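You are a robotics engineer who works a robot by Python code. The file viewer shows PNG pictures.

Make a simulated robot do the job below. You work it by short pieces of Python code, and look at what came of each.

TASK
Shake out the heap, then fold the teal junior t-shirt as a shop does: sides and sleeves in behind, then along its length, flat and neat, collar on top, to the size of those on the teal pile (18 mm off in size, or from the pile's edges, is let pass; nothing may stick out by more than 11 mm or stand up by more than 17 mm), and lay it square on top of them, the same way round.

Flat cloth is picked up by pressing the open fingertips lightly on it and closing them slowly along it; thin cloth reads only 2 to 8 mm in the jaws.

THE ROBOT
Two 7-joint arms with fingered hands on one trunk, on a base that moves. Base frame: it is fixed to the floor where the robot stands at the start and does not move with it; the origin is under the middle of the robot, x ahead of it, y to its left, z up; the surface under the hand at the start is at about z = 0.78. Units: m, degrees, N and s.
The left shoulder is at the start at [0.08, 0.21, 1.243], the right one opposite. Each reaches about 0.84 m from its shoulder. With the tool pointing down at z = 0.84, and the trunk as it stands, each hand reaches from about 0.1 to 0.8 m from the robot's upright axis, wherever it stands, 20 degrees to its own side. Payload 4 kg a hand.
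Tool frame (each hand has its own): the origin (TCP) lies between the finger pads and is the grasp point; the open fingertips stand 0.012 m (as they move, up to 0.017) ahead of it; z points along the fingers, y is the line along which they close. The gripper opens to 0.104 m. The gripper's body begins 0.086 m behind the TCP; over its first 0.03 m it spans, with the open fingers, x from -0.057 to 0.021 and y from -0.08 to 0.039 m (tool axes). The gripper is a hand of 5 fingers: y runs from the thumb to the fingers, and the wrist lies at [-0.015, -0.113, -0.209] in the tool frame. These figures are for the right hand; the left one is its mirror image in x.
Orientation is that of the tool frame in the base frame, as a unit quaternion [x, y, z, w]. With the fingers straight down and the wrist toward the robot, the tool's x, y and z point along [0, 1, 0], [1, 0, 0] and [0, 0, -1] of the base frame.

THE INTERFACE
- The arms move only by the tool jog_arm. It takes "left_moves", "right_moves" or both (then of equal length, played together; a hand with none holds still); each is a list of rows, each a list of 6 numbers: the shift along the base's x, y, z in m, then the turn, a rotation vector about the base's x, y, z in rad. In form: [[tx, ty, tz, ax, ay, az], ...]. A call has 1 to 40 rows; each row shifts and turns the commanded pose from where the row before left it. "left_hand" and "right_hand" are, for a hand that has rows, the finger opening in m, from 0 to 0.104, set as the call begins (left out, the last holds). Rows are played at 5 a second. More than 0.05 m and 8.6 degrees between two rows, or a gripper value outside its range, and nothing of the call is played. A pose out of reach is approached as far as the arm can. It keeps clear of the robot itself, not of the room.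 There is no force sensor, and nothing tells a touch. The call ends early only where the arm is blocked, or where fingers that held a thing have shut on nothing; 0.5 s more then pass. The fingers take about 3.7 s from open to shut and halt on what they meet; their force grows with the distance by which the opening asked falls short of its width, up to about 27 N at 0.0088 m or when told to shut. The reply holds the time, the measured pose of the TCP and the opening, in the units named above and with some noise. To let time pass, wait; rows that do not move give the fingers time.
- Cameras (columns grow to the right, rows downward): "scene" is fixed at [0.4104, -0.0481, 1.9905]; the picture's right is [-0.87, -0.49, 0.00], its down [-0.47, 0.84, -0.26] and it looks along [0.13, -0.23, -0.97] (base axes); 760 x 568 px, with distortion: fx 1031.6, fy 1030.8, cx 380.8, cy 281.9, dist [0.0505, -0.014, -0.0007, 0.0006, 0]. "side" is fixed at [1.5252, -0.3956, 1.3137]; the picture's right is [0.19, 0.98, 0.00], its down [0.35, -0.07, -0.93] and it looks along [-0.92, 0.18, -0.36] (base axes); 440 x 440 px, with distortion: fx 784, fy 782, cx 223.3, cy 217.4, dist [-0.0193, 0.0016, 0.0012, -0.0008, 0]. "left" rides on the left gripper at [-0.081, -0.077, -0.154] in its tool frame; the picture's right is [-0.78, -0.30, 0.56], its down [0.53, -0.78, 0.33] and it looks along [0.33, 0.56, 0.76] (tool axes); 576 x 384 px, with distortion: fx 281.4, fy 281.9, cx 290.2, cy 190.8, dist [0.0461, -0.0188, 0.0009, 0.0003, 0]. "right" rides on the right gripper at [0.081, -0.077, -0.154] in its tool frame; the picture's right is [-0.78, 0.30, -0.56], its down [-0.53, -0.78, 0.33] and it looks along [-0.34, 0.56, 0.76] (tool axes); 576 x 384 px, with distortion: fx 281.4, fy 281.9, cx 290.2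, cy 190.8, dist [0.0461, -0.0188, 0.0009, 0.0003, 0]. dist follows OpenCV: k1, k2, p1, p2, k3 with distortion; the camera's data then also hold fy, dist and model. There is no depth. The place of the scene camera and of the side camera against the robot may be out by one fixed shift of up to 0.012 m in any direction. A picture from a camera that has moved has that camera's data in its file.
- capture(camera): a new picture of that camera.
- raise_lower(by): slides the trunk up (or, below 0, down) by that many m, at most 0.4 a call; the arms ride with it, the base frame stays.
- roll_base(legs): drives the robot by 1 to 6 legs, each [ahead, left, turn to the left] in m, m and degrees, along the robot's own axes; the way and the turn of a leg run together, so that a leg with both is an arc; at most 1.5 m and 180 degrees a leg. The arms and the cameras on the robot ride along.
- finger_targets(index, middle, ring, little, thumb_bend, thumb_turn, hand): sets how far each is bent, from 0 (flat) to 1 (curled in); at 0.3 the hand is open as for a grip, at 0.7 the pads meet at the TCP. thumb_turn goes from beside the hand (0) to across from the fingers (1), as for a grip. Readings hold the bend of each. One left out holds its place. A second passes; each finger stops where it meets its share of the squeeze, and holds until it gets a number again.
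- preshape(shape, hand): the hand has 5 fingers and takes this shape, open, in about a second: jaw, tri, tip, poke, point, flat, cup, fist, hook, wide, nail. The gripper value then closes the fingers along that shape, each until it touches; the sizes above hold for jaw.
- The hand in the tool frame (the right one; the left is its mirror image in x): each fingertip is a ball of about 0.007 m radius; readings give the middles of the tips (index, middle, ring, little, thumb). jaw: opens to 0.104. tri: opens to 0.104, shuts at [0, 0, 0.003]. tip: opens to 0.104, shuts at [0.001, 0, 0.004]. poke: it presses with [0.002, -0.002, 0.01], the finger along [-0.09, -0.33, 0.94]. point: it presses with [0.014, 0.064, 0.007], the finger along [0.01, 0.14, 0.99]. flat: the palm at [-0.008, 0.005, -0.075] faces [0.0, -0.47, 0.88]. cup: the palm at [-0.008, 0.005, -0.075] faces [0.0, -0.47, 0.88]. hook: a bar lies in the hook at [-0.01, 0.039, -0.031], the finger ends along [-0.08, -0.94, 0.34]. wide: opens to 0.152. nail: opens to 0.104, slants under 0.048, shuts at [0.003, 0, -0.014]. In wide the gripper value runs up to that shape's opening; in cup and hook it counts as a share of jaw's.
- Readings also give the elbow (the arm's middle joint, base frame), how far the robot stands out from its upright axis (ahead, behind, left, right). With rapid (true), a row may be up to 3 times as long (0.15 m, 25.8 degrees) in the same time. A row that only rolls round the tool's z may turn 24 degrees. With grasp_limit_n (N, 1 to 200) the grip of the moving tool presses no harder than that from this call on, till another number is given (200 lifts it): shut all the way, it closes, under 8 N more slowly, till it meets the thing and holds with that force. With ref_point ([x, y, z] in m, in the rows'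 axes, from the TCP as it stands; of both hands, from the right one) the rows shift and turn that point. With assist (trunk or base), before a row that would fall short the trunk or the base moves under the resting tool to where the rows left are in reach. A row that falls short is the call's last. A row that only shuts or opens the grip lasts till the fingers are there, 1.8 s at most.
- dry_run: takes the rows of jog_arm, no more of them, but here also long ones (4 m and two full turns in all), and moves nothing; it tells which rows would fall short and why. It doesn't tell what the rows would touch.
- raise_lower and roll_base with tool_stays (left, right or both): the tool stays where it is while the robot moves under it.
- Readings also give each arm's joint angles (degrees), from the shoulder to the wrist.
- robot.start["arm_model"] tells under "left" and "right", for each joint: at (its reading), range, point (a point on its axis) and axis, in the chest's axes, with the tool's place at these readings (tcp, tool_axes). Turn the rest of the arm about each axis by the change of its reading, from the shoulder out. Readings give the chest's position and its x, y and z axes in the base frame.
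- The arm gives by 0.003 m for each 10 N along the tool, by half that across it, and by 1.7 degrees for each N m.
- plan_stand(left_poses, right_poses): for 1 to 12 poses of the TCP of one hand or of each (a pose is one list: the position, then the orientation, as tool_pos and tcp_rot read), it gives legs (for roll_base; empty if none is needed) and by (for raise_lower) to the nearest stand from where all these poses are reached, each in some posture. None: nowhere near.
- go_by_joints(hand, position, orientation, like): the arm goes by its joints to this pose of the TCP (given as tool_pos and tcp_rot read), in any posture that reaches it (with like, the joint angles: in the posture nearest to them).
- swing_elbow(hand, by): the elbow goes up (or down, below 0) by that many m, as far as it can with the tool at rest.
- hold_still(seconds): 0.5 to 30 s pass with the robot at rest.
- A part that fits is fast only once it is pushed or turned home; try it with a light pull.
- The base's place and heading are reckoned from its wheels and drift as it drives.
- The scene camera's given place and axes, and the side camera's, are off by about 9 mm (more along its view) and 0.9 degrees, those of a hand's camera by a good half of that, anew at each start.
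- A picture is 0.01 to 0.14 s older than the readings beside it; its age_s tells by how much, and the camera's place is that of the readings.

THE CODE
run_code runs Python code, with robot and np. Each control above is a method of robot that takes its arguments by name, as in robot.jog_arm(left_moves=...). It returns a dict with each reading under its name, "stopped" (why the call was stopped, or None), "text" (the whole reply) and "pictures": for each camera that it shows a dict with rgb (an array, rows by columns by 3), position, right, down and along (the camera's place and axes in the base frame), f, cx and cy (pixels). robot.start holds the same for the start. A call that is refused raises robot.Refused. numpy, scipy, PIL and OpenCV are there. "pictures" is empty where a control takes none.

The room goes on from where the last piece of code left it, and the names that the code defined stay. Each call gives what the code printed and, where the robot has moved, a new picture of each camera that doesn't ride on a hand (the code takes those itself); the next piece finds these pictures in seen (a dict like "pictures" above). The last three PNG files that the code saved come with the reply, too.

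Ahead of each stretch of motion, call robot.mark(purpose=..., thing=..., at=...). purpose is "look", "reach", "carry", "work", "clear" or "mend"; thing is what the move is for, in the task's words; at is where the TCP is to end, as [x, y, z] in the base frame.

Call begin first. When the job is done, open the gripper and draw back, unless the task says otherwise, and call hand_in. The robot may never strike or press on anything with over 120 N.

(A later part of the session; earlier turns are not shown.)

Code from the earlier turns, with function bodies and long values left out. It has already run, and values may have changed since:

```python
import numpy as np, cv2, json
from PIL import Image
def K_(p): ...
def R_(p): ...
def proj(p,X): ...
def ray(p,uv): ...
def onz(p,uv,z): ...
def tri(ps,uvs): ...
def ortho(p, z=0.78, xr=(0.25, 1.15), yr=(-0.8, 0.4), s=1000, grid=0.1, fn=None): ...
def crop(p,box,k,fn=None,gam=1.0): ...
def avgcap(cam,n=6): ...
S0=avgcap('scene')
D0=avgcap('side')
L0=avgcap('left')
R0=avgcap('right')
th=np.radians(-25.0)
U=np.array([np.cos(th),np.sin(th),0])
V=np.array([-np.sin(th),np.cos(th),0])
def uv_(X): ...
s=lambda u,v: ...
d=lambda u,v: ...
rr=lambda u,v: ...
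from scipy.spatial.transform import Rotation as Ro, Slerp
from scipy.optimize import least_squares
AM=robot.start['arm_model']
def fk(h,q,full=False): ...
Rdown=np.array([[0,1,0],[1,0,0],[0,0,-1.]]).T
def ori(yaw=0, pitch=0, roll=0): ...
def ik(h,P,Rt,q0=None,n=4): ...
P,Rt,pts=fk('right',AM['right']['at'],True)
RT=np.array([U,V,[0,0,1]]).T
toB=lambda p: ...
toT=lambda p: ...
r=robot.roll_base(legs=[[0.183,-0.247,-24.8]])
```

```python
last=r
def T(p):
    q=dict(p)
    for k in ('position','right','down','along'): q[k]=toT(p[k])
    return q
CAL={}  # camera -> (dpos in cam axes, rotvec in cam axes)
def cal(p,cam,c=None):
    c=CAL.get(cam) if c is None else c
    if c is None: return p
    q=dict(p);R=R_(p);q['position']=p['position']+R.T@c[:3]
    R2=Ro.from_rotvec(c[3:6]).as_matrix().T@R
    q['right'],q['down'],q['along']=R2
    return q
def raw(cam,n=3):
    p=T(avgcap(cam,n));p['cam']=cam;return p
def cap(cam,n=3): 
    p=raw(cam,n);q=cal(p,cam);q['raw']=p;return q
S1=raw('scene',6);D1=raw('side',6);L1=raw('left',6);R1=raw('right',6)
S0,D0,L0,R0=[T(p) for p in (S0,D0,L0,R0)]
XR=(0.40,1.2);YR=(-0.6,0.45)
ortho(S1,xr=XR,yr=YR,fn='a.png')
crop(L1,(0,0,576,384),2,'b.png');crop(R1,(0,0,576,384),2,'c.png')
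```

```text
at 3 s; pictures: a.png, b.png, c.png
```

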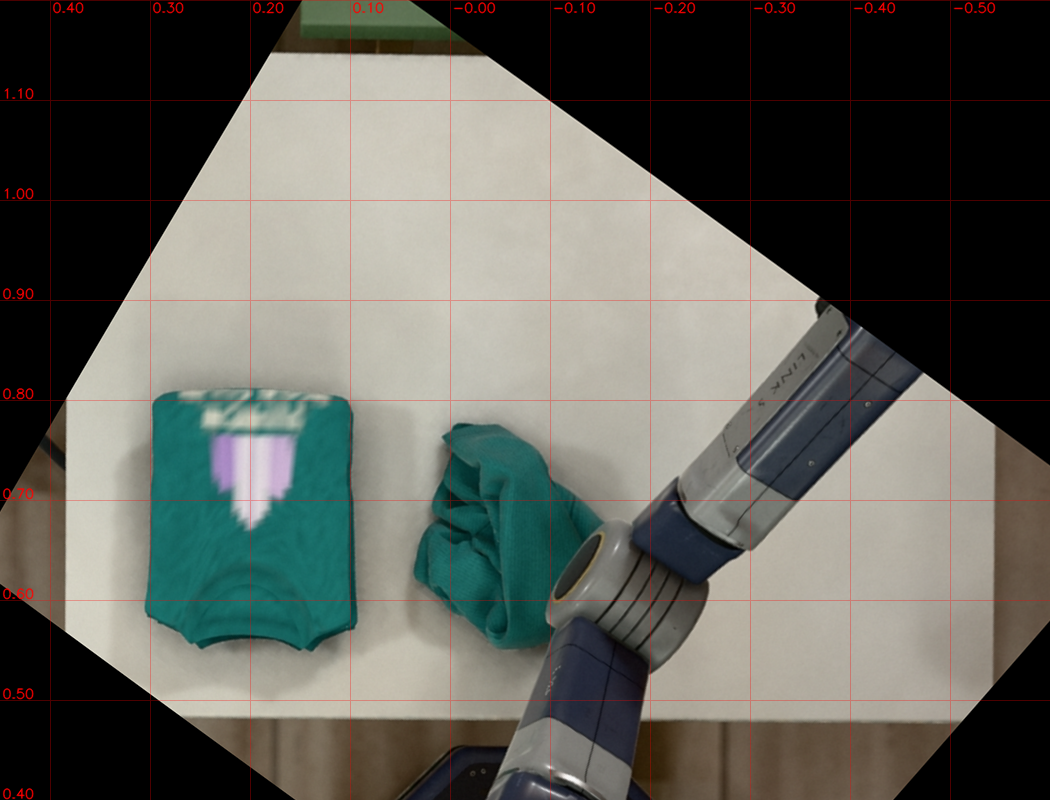

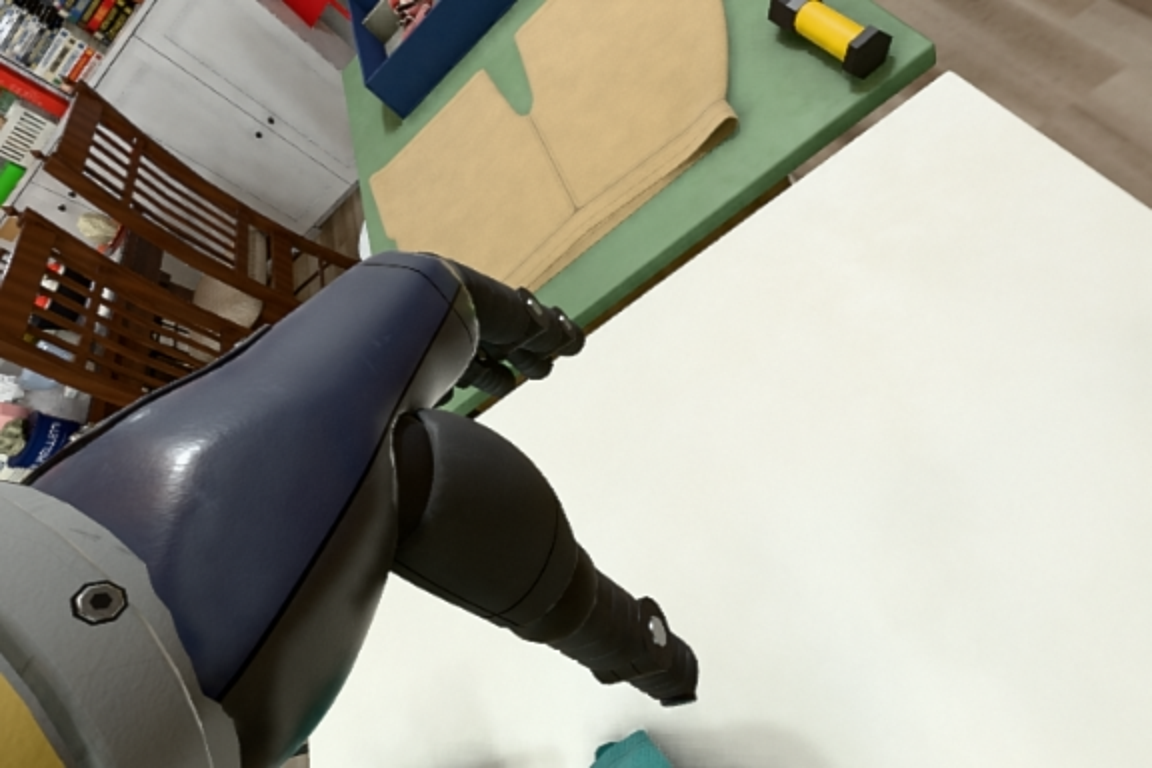

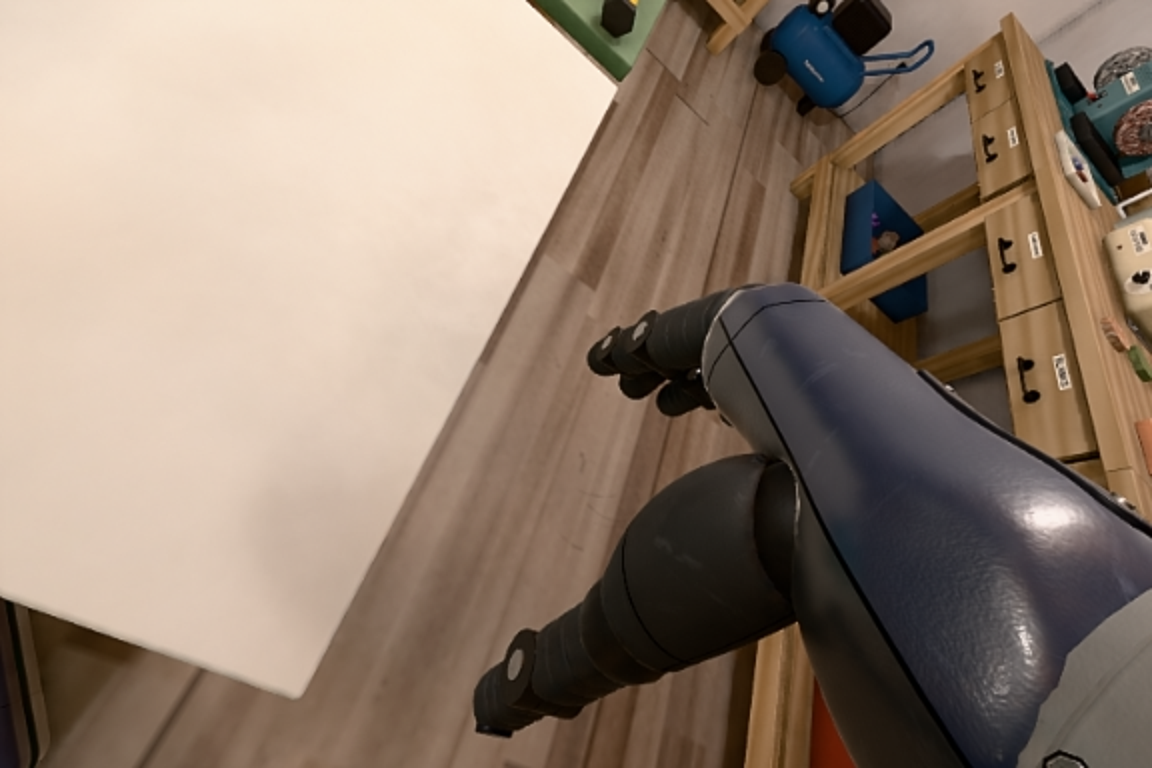

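```python
from scipy.ndimage import map_coordinates, gaussian_filter1d
TAB=np.array([0.482,1.143,-0.543,0.385,0.0,0.78]) # u0,u1,v0,v1,ang,z
def tab_pts(tab,e,s):
    u0,u1,v0,v1,a,z=tab
    P={0:np.c_[np.full_like(s,u0),v0+(v1-v0)*s],1:np.c_[np.full_like(s,u1),v0+(v1-v0)*s],2:np.c_[u0+(u1-u0)*s,np.full_like(s,v0)],3:np.c_[u0+(u1-u0)*s,np.full_like(s,v1)]}[e]
    c,sn=np.cos(a),np.sin(a);P=P@np.array([[c,sn],[-sn,c]])
    return np.c_[P,np.full(len(s),z)]
def edge_obs(p,cam,w=10):
    q=cal(p,cam);g=p['rgb'].astype(float).min(2);H,W=g.shape;out=[]
    for e in range(4):
        s=np.linspace(0.02,0.98,60);P=tab_pts(TAB,e,s)
        o=np.array([[-1,0,0],[1,0,0],[0,-1,0],[0,1,0]][e])*0.01
        a=proj(q,P);b=proj(q,P+o);t=proj(q,tab_pts(TAB,e,s+0.005))-a
        for i in range(len(s)):
            if not(w+3<a[i,0]<W-w-3 and w+3<a[i,1]<H-w-3):continue
            n=np.array([t[i,1],-t[i,0]]);n/=np.linalg.norm(n)+1e-9
            if n@(b[i]-a[i])<0:n=-n
            k=np.arange(-w,w+.01,0.25);pts=a[i]+k[:,None]*n
            v=map_coordinates(g,[pts[:,1],pts[:,0]],order=1)
            if v[:6].mean()<135 or v[:6].std()>4:continue
            dv=-gaussian_filter1d(v,2,order=1)
            idx=np.where(v<v[:6].mean()-25)[0]
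            if len(idx)==0 or idx[0]<8 or idx[0]>len(k)-8:continue
            j=idx[0]-4+np.argmax(dv[idx[0]-4:idx[0]+7])
            out.append((e,pts[j]))
    return out
VIEWS=[] # (p,cam,stand,edges)
for p,cam,st in [(S0,'scene',-1),(D0,'side',-1),(L0,'left',0),(R0,'right',0),(L1,'left',1),(R1,'right',1)]:
    VIEWS.append([p,cam,st,edge_obs(p,cam,14 if st<0 else 9)]);print(cam,st,np.bincount([e for e,_ in VIEWS[-1][3]],minlength=4))
l=lambda u,v:(320+u/4.5-0.39,90+v/4.5-0.39)
# point tracks: list of (view index, uv)
TR=[[(0,s(93,278)),(1,d(373,466))],
    [(0,s(1030,285)),(1,d(62,240)),(3,rr(950,918))],
    [(0,s(850,185)),(1,d(57,316)),(3,rr(985,821)),(4,(321,365))],
    [(0,(50+570/4-.37,250+603/4-.37)),(1,d(918,277)),(2,l(408,550))],
    [(0,(50+530/4-.37,250+250/4-.37)),(1,d(765,377)),(2,l(530,268))],
    [(0,(50+297/4-.37,250+405/4-.37)),(1,d(995,408)),(2,l(275,320))],
    [(0,(50+1057/4-.37,250+655/4-.37)),(2,l(890,848)),(3,rr(285,297))],
    [(0,(50+983/4-.37,250+807/4-.37)),(2,l(718,934)),(3,rr(125,183))],
    [(1,d(1186,212)),(2,l(131,805)),(0,(153,510))],
    ]
# known points (T frame of stand) seen in a view: (view, stand, X, uv)
def tips(r,h):
    R=Ro.from_quat(r[h+'_tcp_rot']).as_matrix();return np.array([toT(np.array(r[h+'_tool_pos'])+R@np.array(t)) for t in r[h+'_fingertips']])
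im=[]
for p in (D0,):
    a=crop(p,(0,0,440,200),2.8,gam=0.7).copy()
    for h in ('left','right'):
        for uv in proj(p,tips(robot.start,h)): cv2.circle(a,tuple(int(x) for x in (uv+.5)*2.8),3,(255,0,0),-1)
    Image.fromarray(a).save('a.png')
a=crop(S0,(500,200,700,380),5,gam=0.6).copy()
for uv in proj(S0,tips(robot.start,'right')): cv2.circle(a,tuple(int(x) for x in (uv+.5-[500,200])*5),3,(255,0,0),-1)
Image.fromarray(a).save('b.png')
ims=[]
for p,h,b in ((L1,'left',(200,120,400,370)),(R1,'right',(200,130,400,380))):
    a=crop(p,b,3.5,gam=0.55).copy()
    for uv in proj(p,tips(last,h)): cv2.circle(a,tuple(int(x) for x in (uv+.5-b[:2])*3.5),3,(255,0,0),-1)
    ims.append(a)
Image.fromarray(np.hstack(ims)).save('c.png')
```

```text
scene -1 [34 10 19 16]
side -1 [19  0  0  0]
left 0 [17 10  0 36]
right 0 [32 27  5  0]
left 1 [ 0 37 17  2]
right 1 [ 7  6 54  0]
at 3 s; pictures: a.png, b.png, c.png
```

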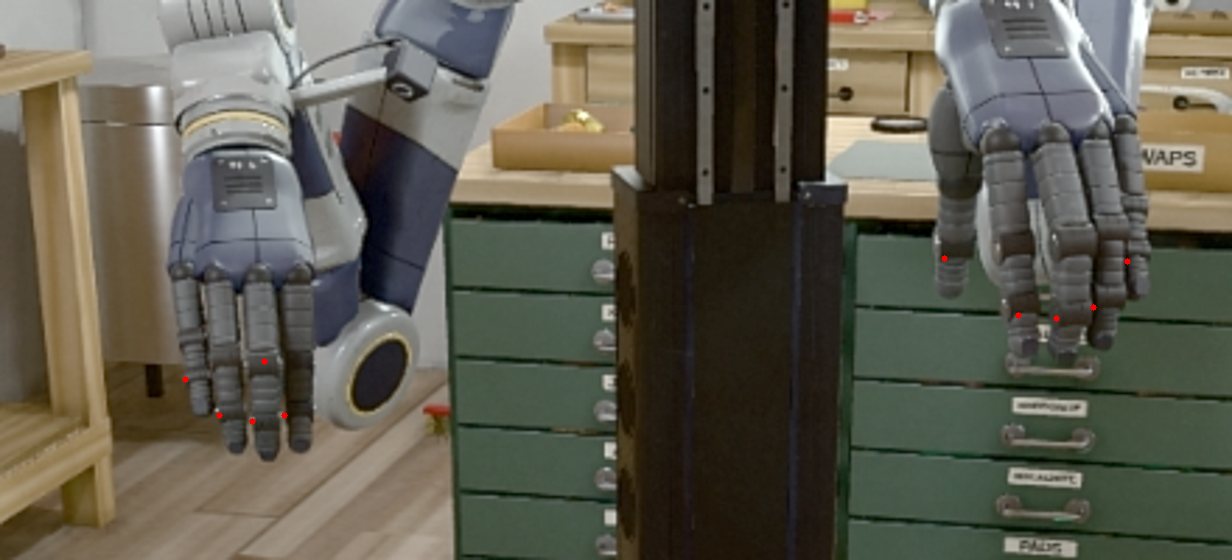

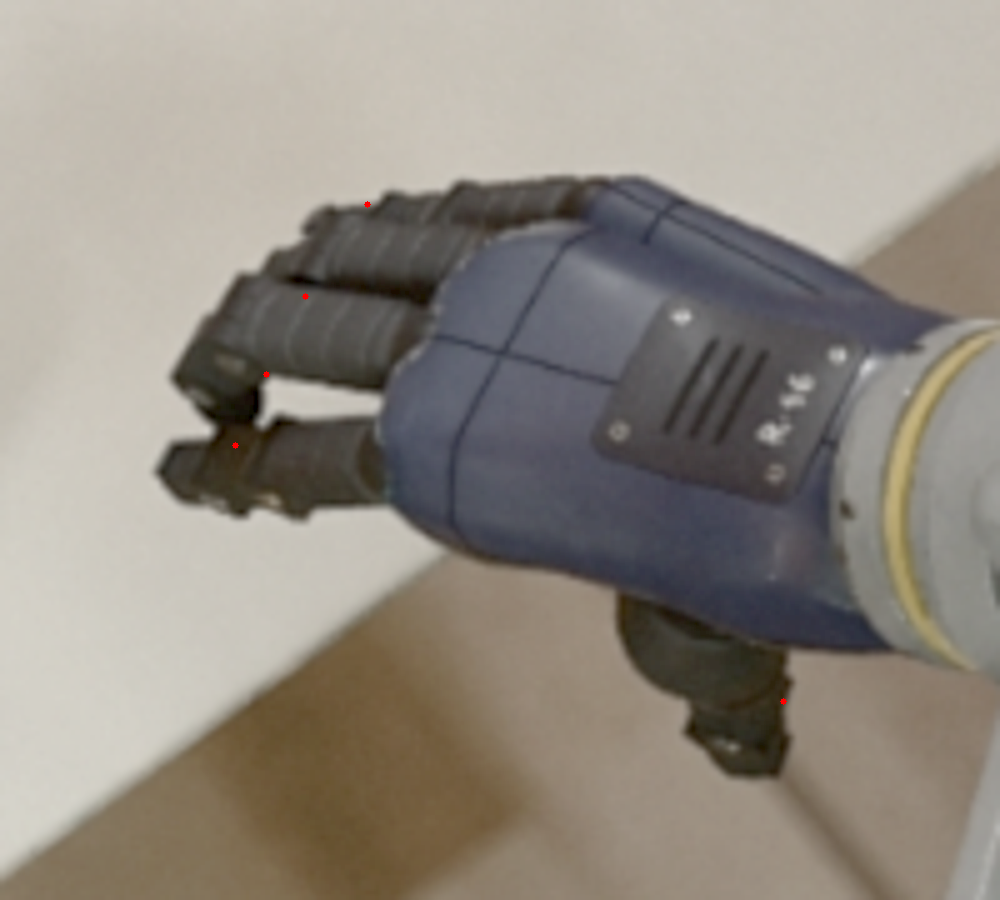

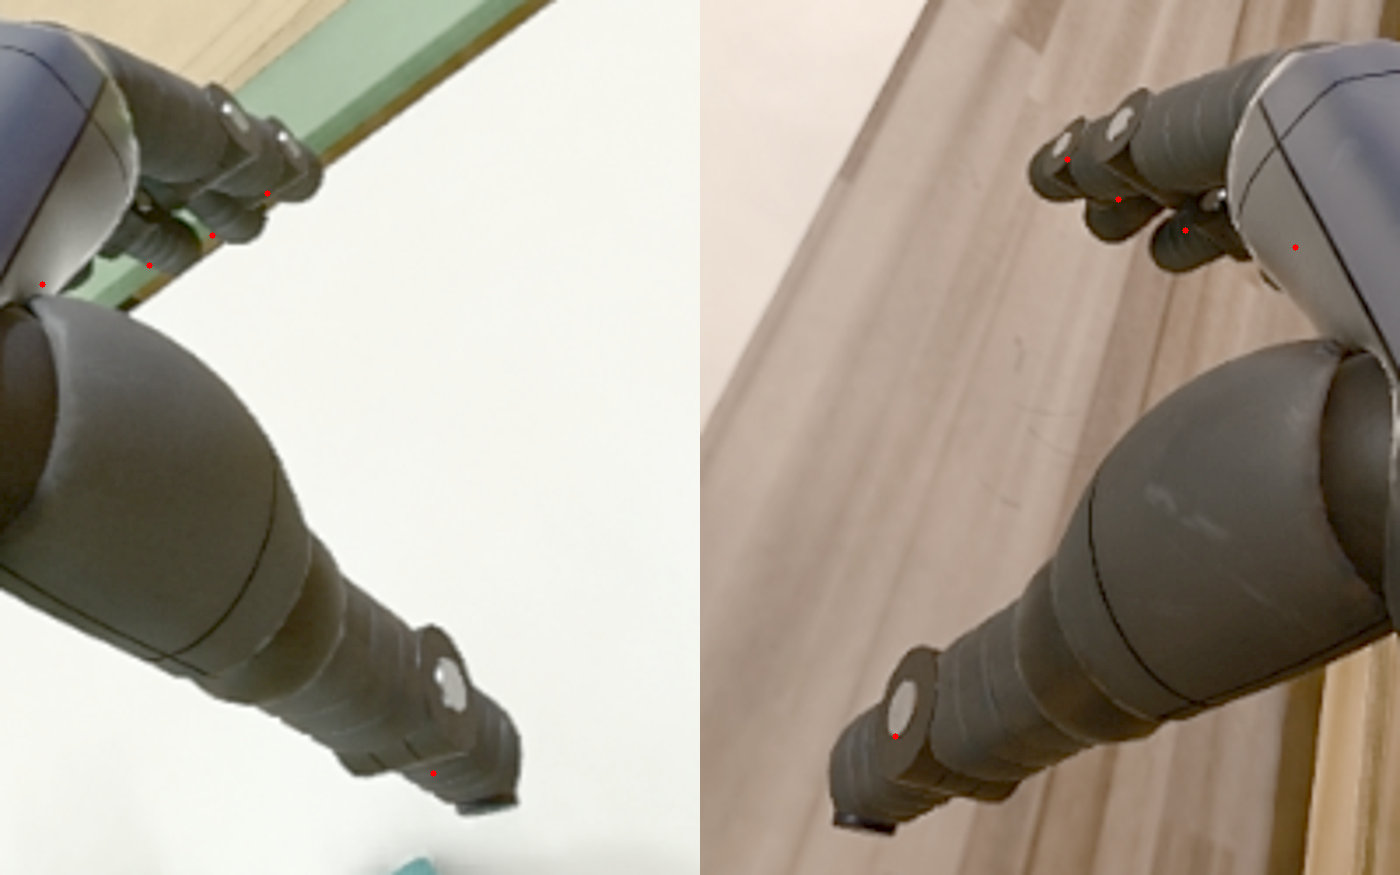

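```python
KN=[] # (view idx, stand, X, uv, sigma)
tR=tips(robot.start,'right');tL=tips(robot.start,'left')
for X,uv in zip(list(tR[:4])+list(tL),[(300,440),(266,448),(234,441),(201,404),(1024,342),(1062,348),(1101,337),(1138,287),(951,284)]):
    KN.append((1,0,X,np.array(uv)/2.8-.5,1.2))
for X,uv in zip(tR[[0,1,4]],[(187,472),(228,398),(745,740)]): KN.append((0,0,X,np.array(uv)/5-.5+[500,200],2.0))
for X,uv in zip(tips(last,'left')[[0,1,2,4]],[(296,177),(241,218),(175,252),(478,768)]): KN.append((4,1,X,np.array(uv)/3.5-.5+[200,120],2.0))
for X,uv in zip(tips(last,'right')[[0,1,2,4]],[(356,175),(413,215),(477,245),(170,785)]): KN.append((5,1,X,np.array(uv)/3.5-.5+[200,130],2.0))
CAMS=['scene','side','left','right'];CUR=1;STANDS={0:np.zeros(3),1:np.zeros(3)}
def st_apply(X,o,vec=False):
    R=Ro.from_euler('z',o[2]).as_matrix()
    return R@X if vec else R@(X-[0.23,-0.2,0])+[0.23+o[0],-0.2+o[1],0]
def view_cam(i,cal_=None,st_=None):
    p,cam,st,_=VIEWS[i];q=cal(p,cam,None if cal_ is None else cal_[cam]);st_=st_ or STANDS
    if st>=0 and st!=CUR:
        q=dict(q);q['position']=st_apply(q['position'],st_[st])
        for k in ('right','down','along'):q[k]=st_apply(q[k],st_[st],True)
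    return q
def BA(verbose=True,zsig=0.01):
    global TAB
    others=[k for k in STANDS if k!=CUR]
    X0=[tri([view_cam(i) for i,_ in t],[uv for _,uv in t])[0] for t in TR]
    x0=np.r_[np.concatenate([CAL.get(c,np.zeros(6)) for c in CAMS]),TAB,np.concatenate([STANDS[k] for k in others]),np.ravel(X0)]
    n0=30+3*len(others)
    def un(x): return {c:x[6*i:6*i+6] for i,c in enumerate(CAMS)},x[24:30],{**{k:x[30+3*j:33+3*j] for j,k in enumerate(others)},CUR:np.zeros(3)},x[n0:].reshape(-1,3)
    def f(x,parts=False):
        c,tab,st,Xs=un(x);Q=[view_cam(i,c,st) for i in range(len(VIEWS))];re=[];rt=[];rk=[]
        for q,v in zip(Q,VIEWS):
            for e in range(4):
                uv=[u for ee,u in v[3] if ee==e]
                if len(uv)<4:continue
                A,B=tab_pts(tab,e,np.array([0.,1]));n=np.cross(A-q['position'],B-q['position']);n/=np.linalg.norm(n)
                re.append(ray(q,uv)@n*q['f']/0.5*min(1,np.sqrt(6/len(uv))))
        for t,X in zip(TR,Xs):
            for i,uv in t: rt.append((proj(Q[i],X)[0]-uv)/1.0)
        for i,s_,X,uv,sg in KN: rk.append((proj(Q[i],X if s_==CUR else st_apply(X,st[s_]))[0]-uv)/sg)
        pr=[c[k]/np.array([.012]*3+[.012]*3 if k in('scene','side') else [.004]*3+[.007]*3) for k in CAMS]+[st[k]/[.006,.006,.01] for k in others]+[[(tab[5]-.78)/zsig]]
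        P=[np.concatenate(a) for a in (re,rt,rk,pr)]
        return P if parts else np.concatenate(P)
    s_=least_squares(f,x0,loss='soft_l1',x_scale=0.01,max_nfev=30)
    c,TAB,st,Xs=un(s_.x);CAL.update(c);STANDS.update(st)
    if verbose:
        print([round(float(np.sqrt(np.mean(a**2))),2) for a in f(s_.x,True)])
        for k in CAMS:print(k,(c[k][:3]*1000).round(1),np.degrees(c[k][3:]).round(2))
        print('tab',TAB.round(4),'st',st);print(Xs.round(4))
        print('sd z',np.sqrt(np.linalg.inv(s_.jac.T@s_.jac)[29,29]))
BA()
```

```text
[0.88, 14.87, 0.66, 0.74]
scene [3.4 3.  9.4] [ 0.3   0.17 -1.54]
side [ -1.7  -4.3 -13.7] [ 0.35 -0.18  0.08]
left [-7.2  2.1 -0.5] [-0.1   0.27  0.02]
right [ 2.6 -4.   3.6] [-0.06 -0.2  -0.39]
tab [ 0.4803  1.1382 -0.5631  0.3615  0.0178  0.7795] st {0: array([ 0.00197115, -0.00021138,  0.00377859]), 1: array([0., 0., 0.])}
[[ 0.7568  0.0034  0.7895]
 [ 0.6268 -0.1802  0.7955]
 [ 0.6766 -0.1598  0.7863]
 [ 0.6487  0.1901  0.8355]
 [ 0.7398  0.146   0.8371]
 [ 0.7399  0.2264  0.836 ]
 [ 0.5635  0.0856  0.8012]
 [ 0.5394  0.1273  0.8025]
 [ 0.5704  0.2868  0.8361]]
sd z 0.0013700119775117662
at 3 s; pictures: none, as the robot has not moved
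```

```python
for t in TR:
    X,e=tri([view_cam(i) for i,_ in t],[uv for _,uv in t]);print(X.round(3),np.round(e,4))
TR[2]=TR[2][:3]
BA()
def pose(r,h): return toT(r[h+'_tool_pos']), RT.T@Ro.from_quat(r[h+'_tcp_rot']).as_matrix()
CMD={h:pose(last,h) for h in ('left','right')}
def sync(hs=('left','right')):
    for h in hs: CMD[h]=pose(last,h)
def ypr(R):
    a=Ro.from_matrix(R@Rdown.T).as_euler('ZXY',degrees=True);return np.array([a[0],-a[2],a[1]]).round(1)
def show(r=None):
    r=r or last
    print('t',r['t'],'stopped',r['stopped'],'chest z',r['chest position'][2])
    for h in ('left','right'):
        p,R=pose(r,h);print(' ',h,p.round(4),'ypr',ypr(R),'err',((p-CMD[h][0])*1000).round(1),'open',r[h+'_opening'],'q',np.round(r[h+'_joint angles']).astype(int),'elb',toT(r[h+'_elbow']).round(2))
def seg(a,b,n,ease=False):
    s=np.arange(1,n+1)/n
    if ease: s=0.5*s+0.5*(1-np.cos(np.pi*s))/2
    rv=Ro.from_matrix(b[1]@a[1].T).as_rotvec()
    return [(a[0]+(np.asarray(b[0])-a[0])*t,Ro.from_rotvec(rv*t).as_matrix()@a[1]) for t in s]
def path(wps,step=0.04,rstep=7.5,start=None):
    # wps: {hand:[(pos,R or None),...]} same count for both hands; step scalar or list
    out={h:[] for h in wps};cur={h:(start or CMD)[h] for h in wps};N=len(next(iter(wps.values())))
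    for i in range(N):
        st=step[i] if np.ndim(step) else step;tg={};n=1
        for h in wps:
            p,R=wps[h][i];tg[h]=(cur[h][0] if p is None else np.array(p,float),cur[h][1] if R is None else R)
            n=max(n,int(np.ceil(np.linalg.norm(tg[h][0]-cur[h][0])/st-1e-6)),int(np.ceil(np.degrees(Ro.from_matrix(tg[h][1]@cur[h][1].T).magnitude())/rstep-1e-6)))
        for h in wps: out[h]+=seg(cur[h],tg[h],n);cur[h]=tg[h]
    return out
def smooth(P,k=1):
    out={}
    for h,ps in P.items():
        a=np.array([CMD[h][0]]+[p for p,_ in ps])
        for _ in range(k): a[1:-1]=0.25*a[:-2]+0.5*a[1:-1]+0.25*a[2:]
        out[h]=[(a[i+1],ps[i][1]) for i in range(len(ps))]
    return out
def rows(h,ps):
    c=CMD[h];o=[]
    for p,R in ps:
        o.append([float(x) for x in np.r_[toB(p-c[0]),toB(Ro.from_matrix(R@c[1].T).as_rotvec())]]);c=(p,R)
    return o
def dry(P):
    r=robot.dry_run(**{h+'_moves':rows(h,ps) for h,ps in P.items()});print(r['text']);return r
def play(P,quiet=False,**kw):
    global last
    N=len(next(iter(P.values())))
    for a in range(0,N,40):
        Q={h:ps[a:a+40] for h,ps in P.items()}
        last=robot.jog_arm(**{h+'_moves':rows(h,ps) for h,ps in Q.items()},**kw)
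        for h in Q: CMD[h]=Q[h][-1]
        bad=last['stopped'] or any(np.linalg.norm(pose(last,h)[0]-CMD[h][0])>0.012 for h in Q)
        if bad:
            print('!!',last['text']);show();sync(Q.keys());raise RuntimeError('fell short')
    if not quiet: show()
    return last
def mark(purpose,thing,at): robot.mark(purpose=purpose,thing=thing,at=[round(float(x),4) for x in toB(at)])
def hold(hs,n): return {h:[CMD[h]]*n for h in hs}
show()
Sx=cal(S0,'scene')
ortho(Sx,z=0.81,xr=(0.5,0.85),yr=(-0.22,0.13),s=2800,grid=0.05,fn='a.png')
ortho(cal(S1,'scene'),z=0.836,xr=(0.5,0.85),yr=(0.02,0.37),s=2800,grid=0.05,fn='b.png')
```

```text
[0.757 0.003 0.79 ] [0.0001 0.0001]
[ 0.627 -0.18   0.796] [0.0008 0.001  0.0008]
[ 0.705 -0.136  0.811] [0.0422 0.0089 0.0463 0.0865]
[0.649 0.19  0.836] [0.001  0.0012 0.0008]
[0.74  0.146 0.837] [0.0008 0.0002 0.0006]
[0.74  0.226 0.836] [0.0024 0.0012 0.0014]
[0.562 0.087 0.799] [0.0027 0.0026 0.0051]
[0.539 0.128 0.801] [0.0016 0.0011 0.0027]
[0.57  0.287 0.836] [0.0002 0.0008 0.0009]
[0.87, 1.03, 0.59, 0.78]
scene [ 8.8  2.6 10.8] [ 0.32 -0.02 -1.54]
side [ -0.6  -8.8 -11.9] [ 0.14 -0.33  0.12]
left [-7.5  2.7  0.9] [0.07 0.33 0.04]
right [ 2.9 -3.3  4.4] [ 0.01 -0.21 -0.34]
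tab [ 0.4803  1.1386 -0.5643  0.3593  0.0186  0.7793] st {0: array([ 0.0017098 , -0.00289736,  0.0058595 ]), 1: array([0., 0., 0.])}
[[ 0.7565  0.0018  0.7903]
 [ 0.6266 -0.182   0.7957]
 [ 0.6738 -0.163   0.7867]
 [ 0.6482  0.1883  0.836 ]
 [ 0.7391  0.1443  0.8378]
 [ 0.7392  0.2245  0.8367]
 [ 0.5635  0.0841  0.8   ]
 [ 0.5393  0.1257  0.8014]
 [ 0.57    0.2847  0.8364]]
sd z 0.0013786944143389052
t 2.7 stopped None chest z 1.2434
  left [ 0.8252 -0.2404  1.0982] ypr [ 0.5 -0.1  0.2] err [0. 0. 0.] open 0.1037 q [ -26   63   -8   70  -12 -101   27] elb [ 0.54 -0.1   1.09]
  right [ 0.5695 -0.5593  0.9979] ypr [ 0.3 -0.1  0.2] err [0. 0. 0.] open 0.1037 q [  95   24  -51  130   44 -106  -14] elb [ 0.29 -0.52  0.96]
at 3 s; pictures: a.png, b.png
```

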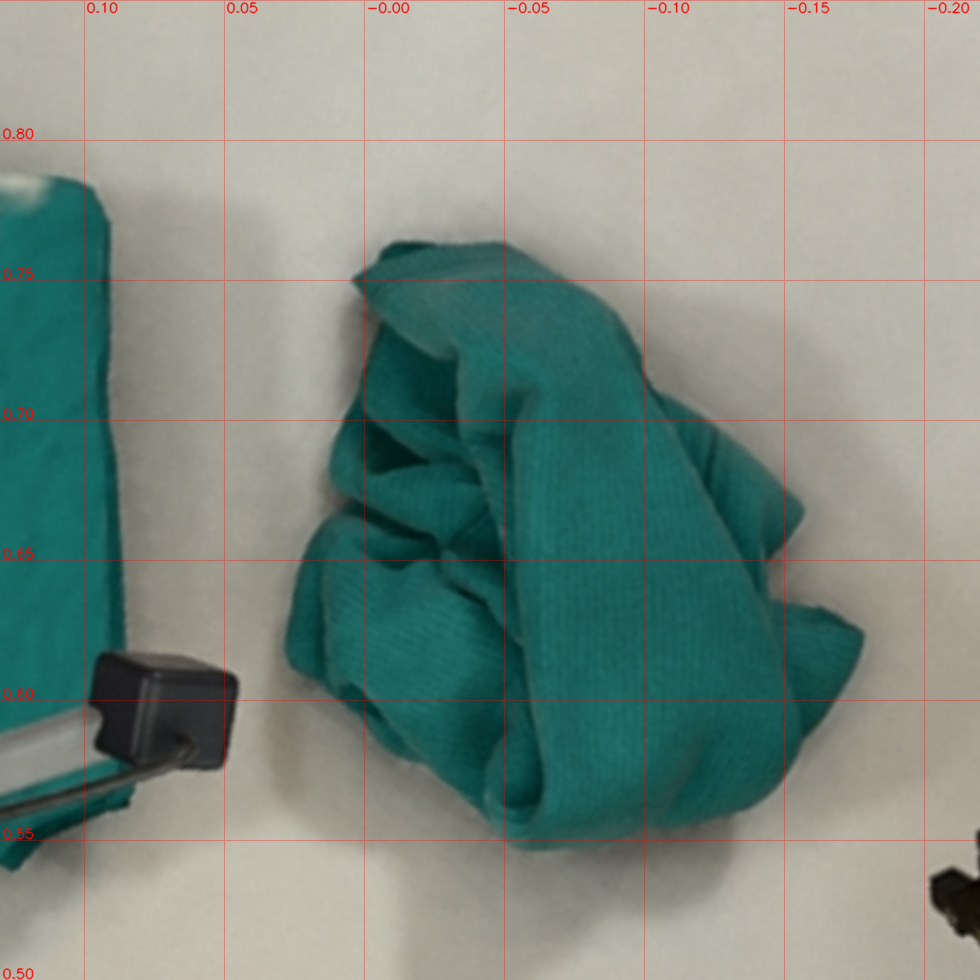

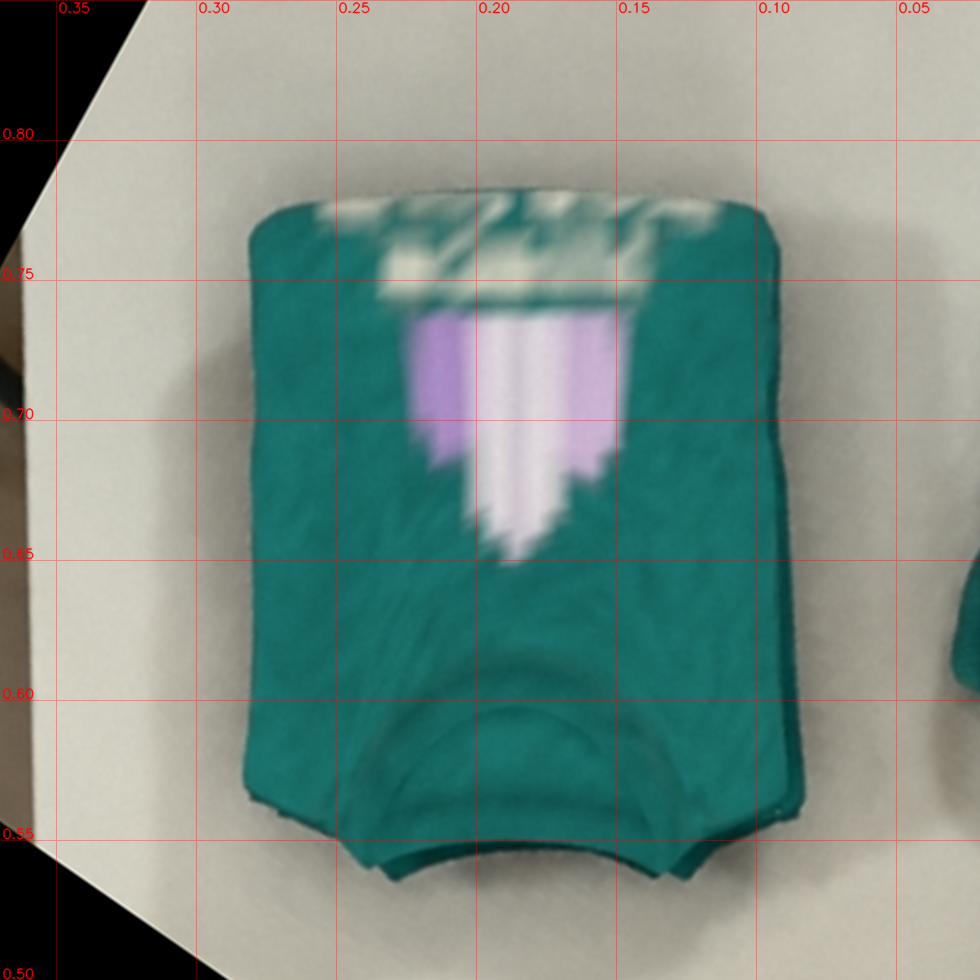

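```python
mark('reach','hem of the teal t-shirt',[0.75,-0.015,0.80])
P=path({'left':[([0.755,-0.02,0.92],ori(0))]},step=0.035)
play(P,left_hand=0.065)
L2=cap('left',4);print(last['left_fingertips'])
crop(L2,(0,0,576,384),2,'a.png',0.8)
```

```text
t 5.6 stopped None chest z 1.2434
  left [ 0.7539 -0.019   0.9207] ypr [-0.  -0.1  0.1] err [-1.1  1.   0.7] open 0.0655 q [ -3  20   0 102  -2 -85   2] elb [0.39 0.01 0.96]
  right [ 0.5695 -0.5587  0.998 ] ypr [ 0.3 -0.1  0.2] err [-0.1  0.6  0.1] open 0.1037 q [  95   24  -51  129   44 -106  -14] elb [ 0.29 -0.52  0.96]
[[-0.0061, 0.0389, 0.0041], [0.0115, 0.0407, 0.0036], [0.0275, 0.0406, 0.0006], [0.0436, 0.0414, -0.0124], [0.0003, -0.0414, 0.0025]]
at 6 s; pictures: scene, side, a.png
```

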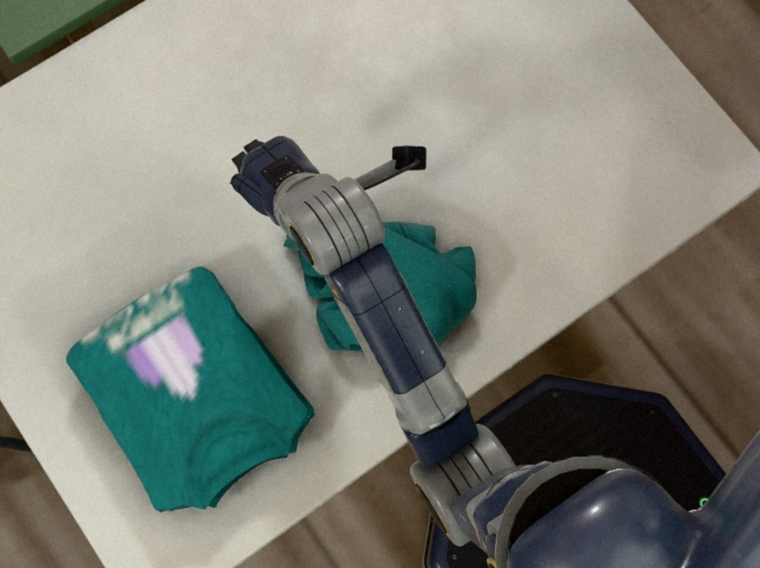

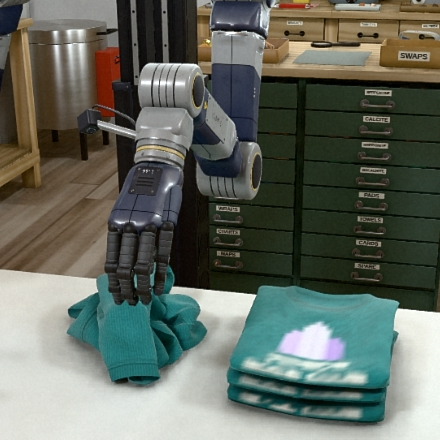

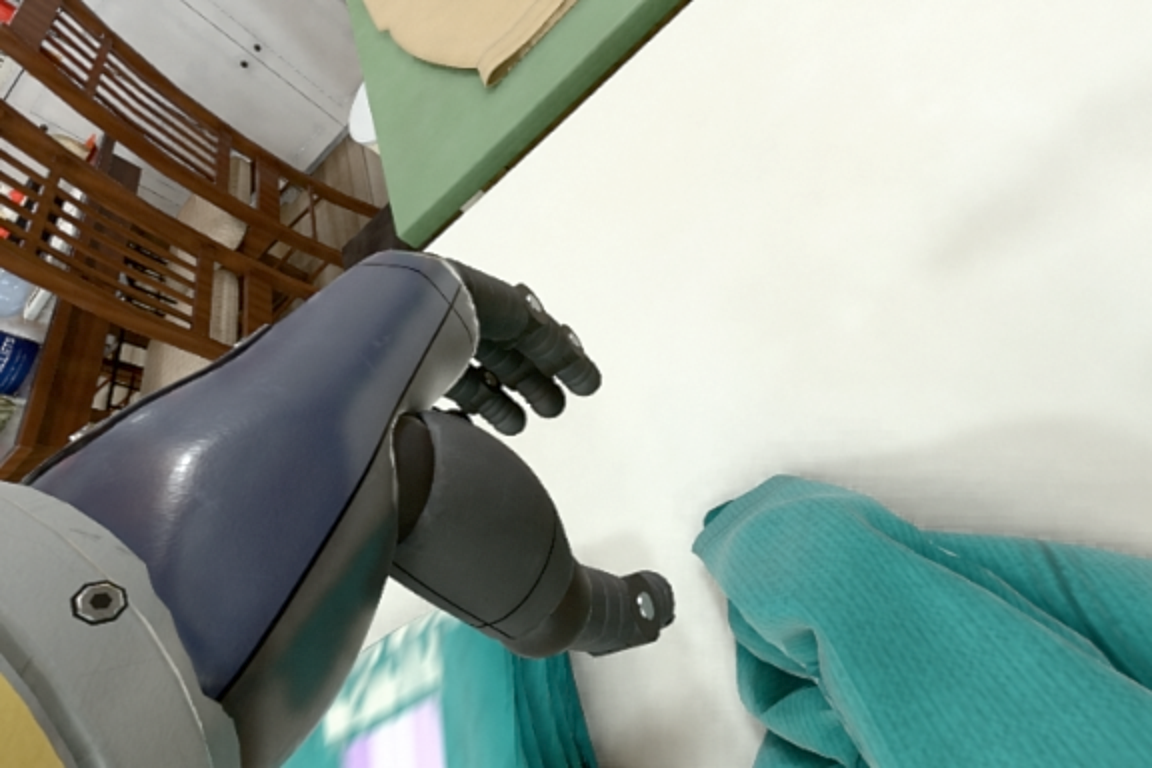

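```python
VIEWS.append([L2['raw'],'left',1,edge_obs(L2['raw'],'left',6)])
TR[0].append((6,(692/2-.25,550/2-.25)))
BA()
L2=cal(L2['raw'],'left');Sx=view_cam(0);Dx=view_cam(1)
print(tri([Sx,Dx,L2],[s(252,114),d(212,478),(778/2,475/2)]))
print(tri([Sx,Dx,L2],[s(412,265),d(280,182),(816/2,632/2)]))
print(tri([Sx,Dx],[s(285,270),d(330,240)]))
print(tri([Sx,Dx],[s(170,306),d(366,400)]))
print(tri([Sx,Dx],[s(205,425),d(402,400)]))
crop(L2,(320,215,480,384),6,'a.png',1.0)
```

```text
[0.86, 1.06, 0.63, 0.78]
scene [2.4 6.3 7.4] [ 0.41  0.19 -1.55]
side [  3.1 -12.3 -12.3] [-0.06 -0.37  0.18]
left [-7.3  2.8  0.9] [0.09 0.32 0.06]
right [ 2.8 -3.9  3.4] [-0.11 -0.18 -0.36]
tab [ 0.4798  1.1395 -0.564   0.3631  0.0179  0.7785] st {0: array([0.00131309, 0.00013148, 0.00565502]), 1: array([0., 0., 0.])}
[[ 0.7563  0.0052  0.7912]
 [ 0.6263 -0.1796  0.7956]
 [ 0.6735 -0.1606  0.7867]
 [ 0.648   0.1913  0.8361]
 [ 0.7389  0.1473  0.8381]
 [ 0.7388  0.2274  0.837 ]
 [ 0.5632  0.087   0.7999]
 [ 0.539   0.1287  0.8013]
 [ 0.5698  0.2879  0.8361]]
sd z 0.0011878905109896979
(array([ 0.77108137, -0.05147439,  0.78625512]), [0.0006289764018435067, 0.0017575373492666464, 0.0011807984730074596])
(array([ 0.69428746, -0.04911748,  0.87086465]), [0.0013988411794269133, 0.0016989070103816863, 0.00048064496659779455])
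(array([ 0.71226617, -0.02512317,  0.85826975]), [0.00020371952691658016, 0.00020371952691665592])
(array([ 0.73556976, -0.00492195,  0.80525835]), [0.0001381977104493257, 0.00013819771044933899])
(array([0.71036076, 0.00182645, 0.79119914]), [0.0010142658720476768, 0.001014265872047735])
at 6 s; pictures: a.png
```

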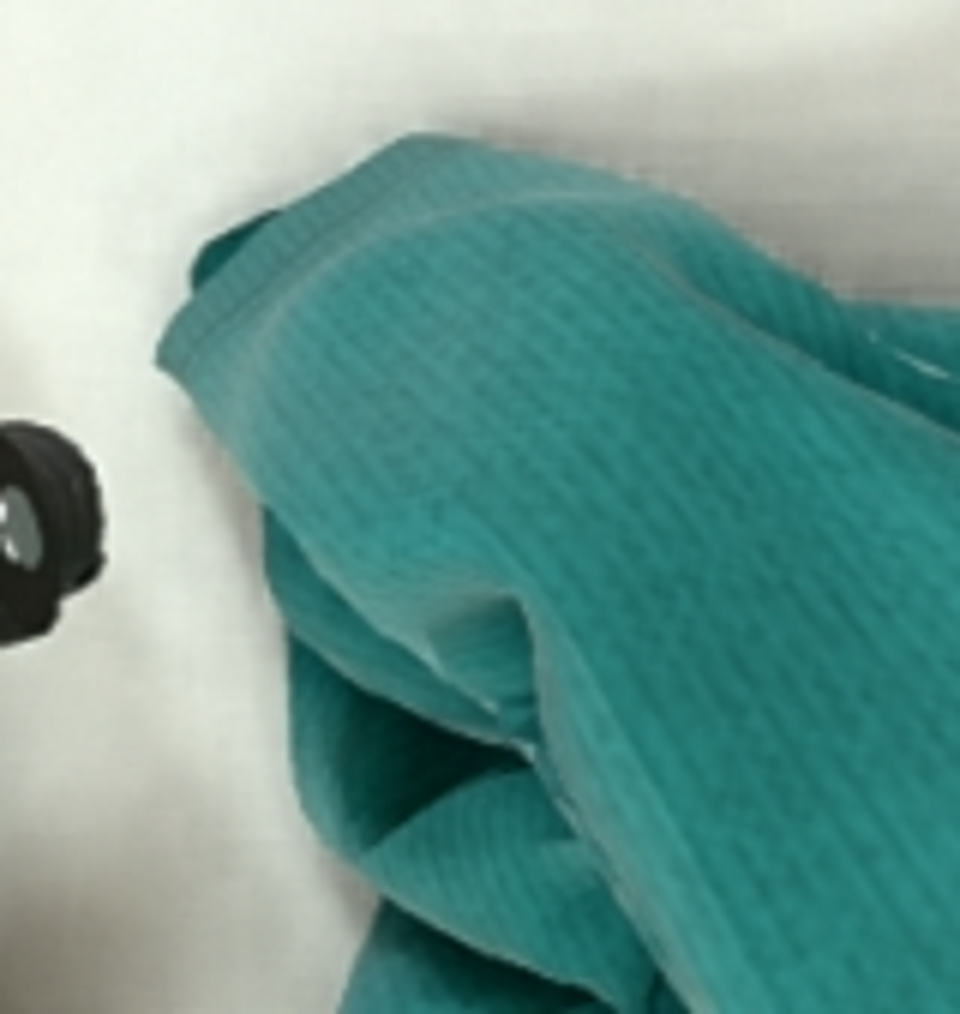

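```python
Rg=ori(8,0,-18)
P=smooth(path({'left':[([0.757,0.018,0.835],Rg),([0.757,0.010,0.801],Rg),([0.756,-0.015,0.799],Rg)]},step=[0.025,0.015,0.012]))
play(P,left_hand=0.045)
L3=cap('left',2)
crop(L3,(150,100,510,384),3,'a.png',0.8)
crop(cap('side',2),(50,240,300,420),4,'b.png',0.8)
```

```text
t 7.9 stopped None chest z 1.2434
  left [ 0.7547 -0.0137  0.7999] ypr [  7.9   0.  -18.2] err [-1.3  1.3  0.9] open 0.0452 q [  1   9   6  87  16 -58   2] elb [0.34 0.01 0.94]
  right [ 0.5694 -0.5586  0.998 ] ypr [ 0.3 -0.1  0.2] err [-0.1  0.7  0.1] open 0.1037 q [  95   24  -51  129   44 -106  -14] elb [ 0.29 -0.52  0.96]
at 8 s; pictures: scene, side, a.png, b.png
```

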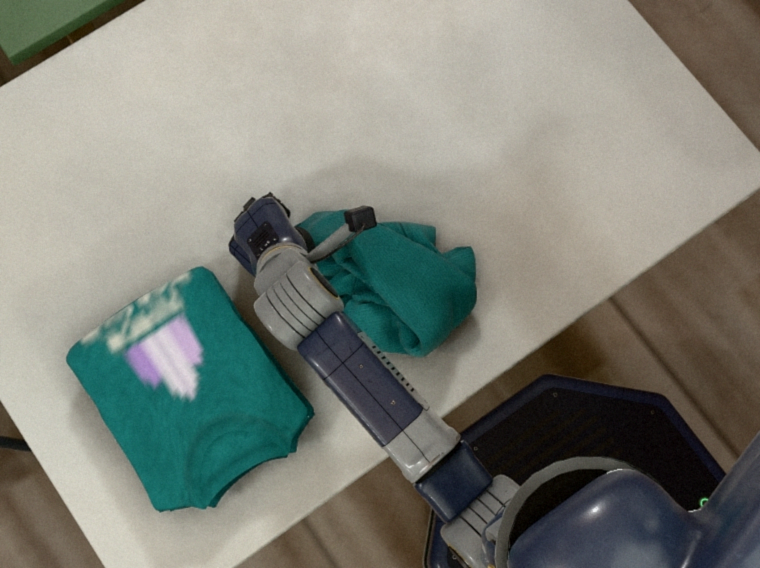

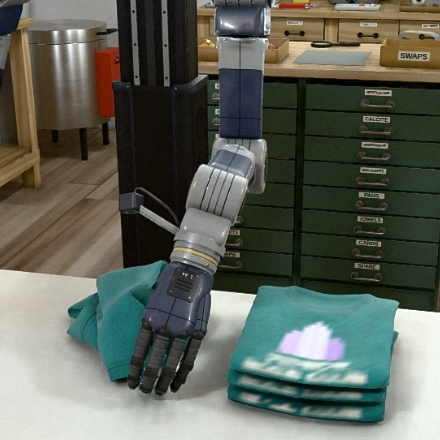

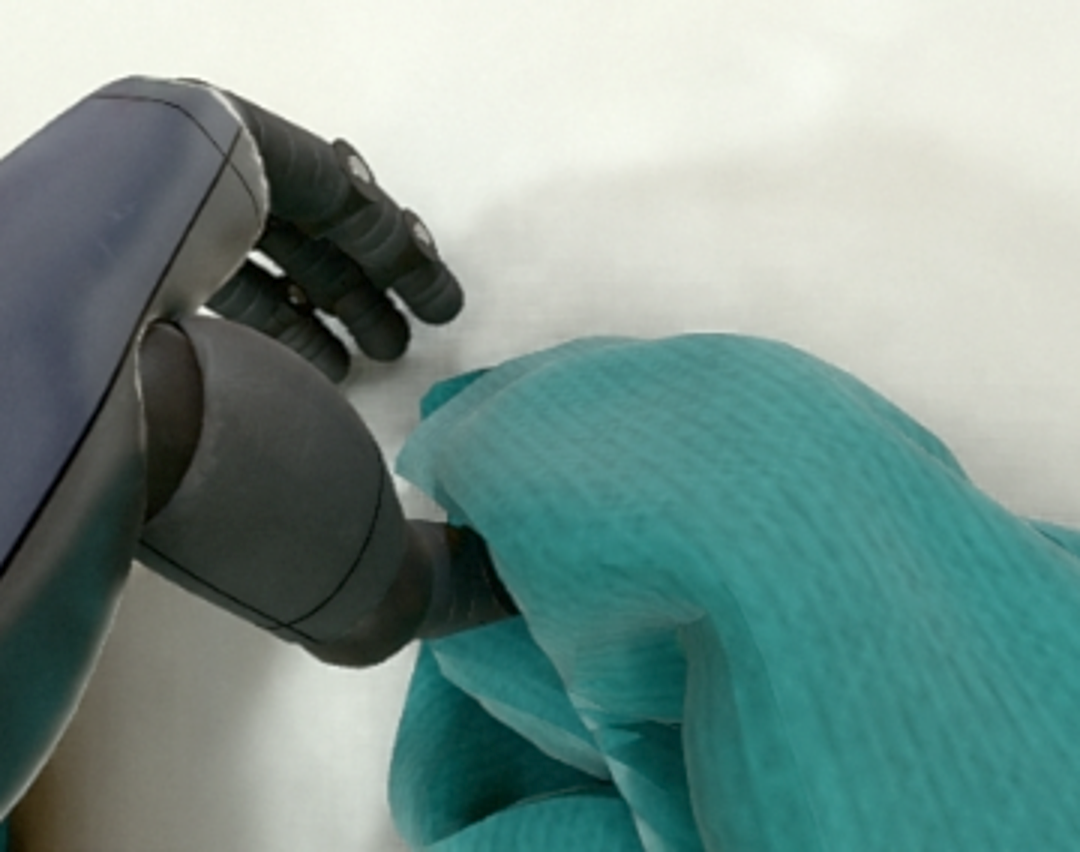

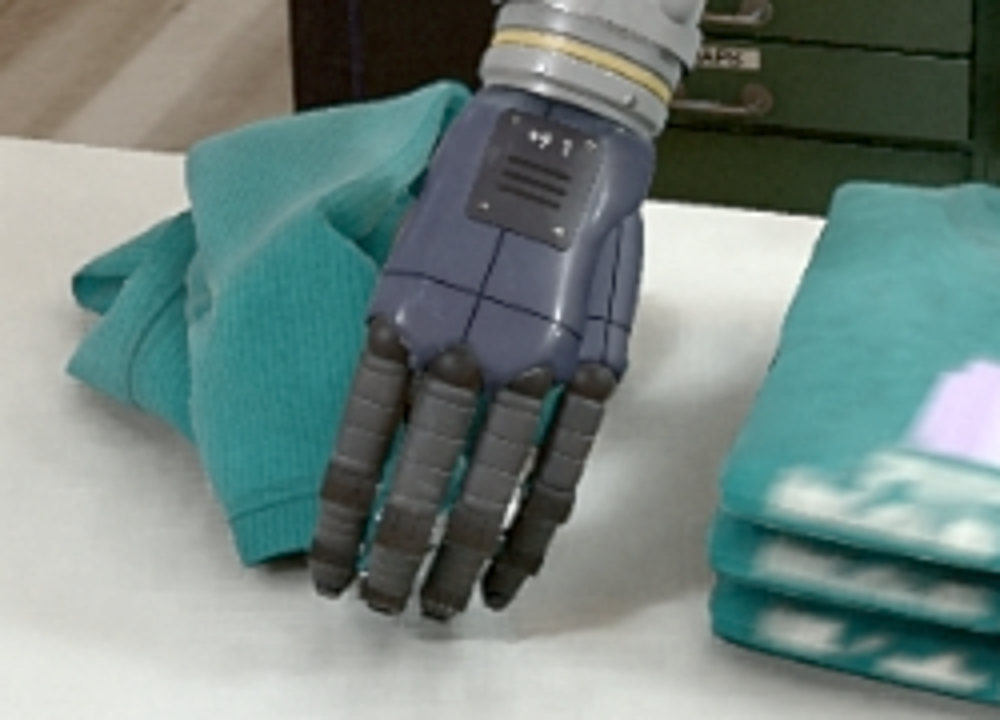

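```python
play(hold(['left'],1),left_hand=0.0)
print(last['left_fingertips'],last['left_bend'])
L3=cap('left',2)
crop(L3,(150,100,510,384),3,'a.png',0.8)
```

```text
t 10.4 stopped None chest z 1.2434
  left [ 0.7547 -0.0134  0.7999] ypr [  7.9   0.  -18.2] err [-1.3  1.6  0.9] open 0.0 q [  1   9   6  87  16 -58   2] elb [0.34 0.01 0.94]
  right [ 0.5694 -0.5586  0.998 ] ypr [ 0.3 -0.1  0.2] err [-0.1  0.7  0.1] open 0.1037 q [  95   24  -51  129   44 -106  -14] elb [ 0.29 -0.52  0.96]
[[-0.007, 0.004, 0.0033], [0.0106, 0.0023, 0.0045], [0.027, 0.0, 0.0013], [0.0432, 0.0024, -0.012], [0.0008, -0.009, 0.0037]] [0.69, 0.71, 0.72, 0.72, 0.7, 1.0]
at 11 s; pictures: scene, side, a.png
```

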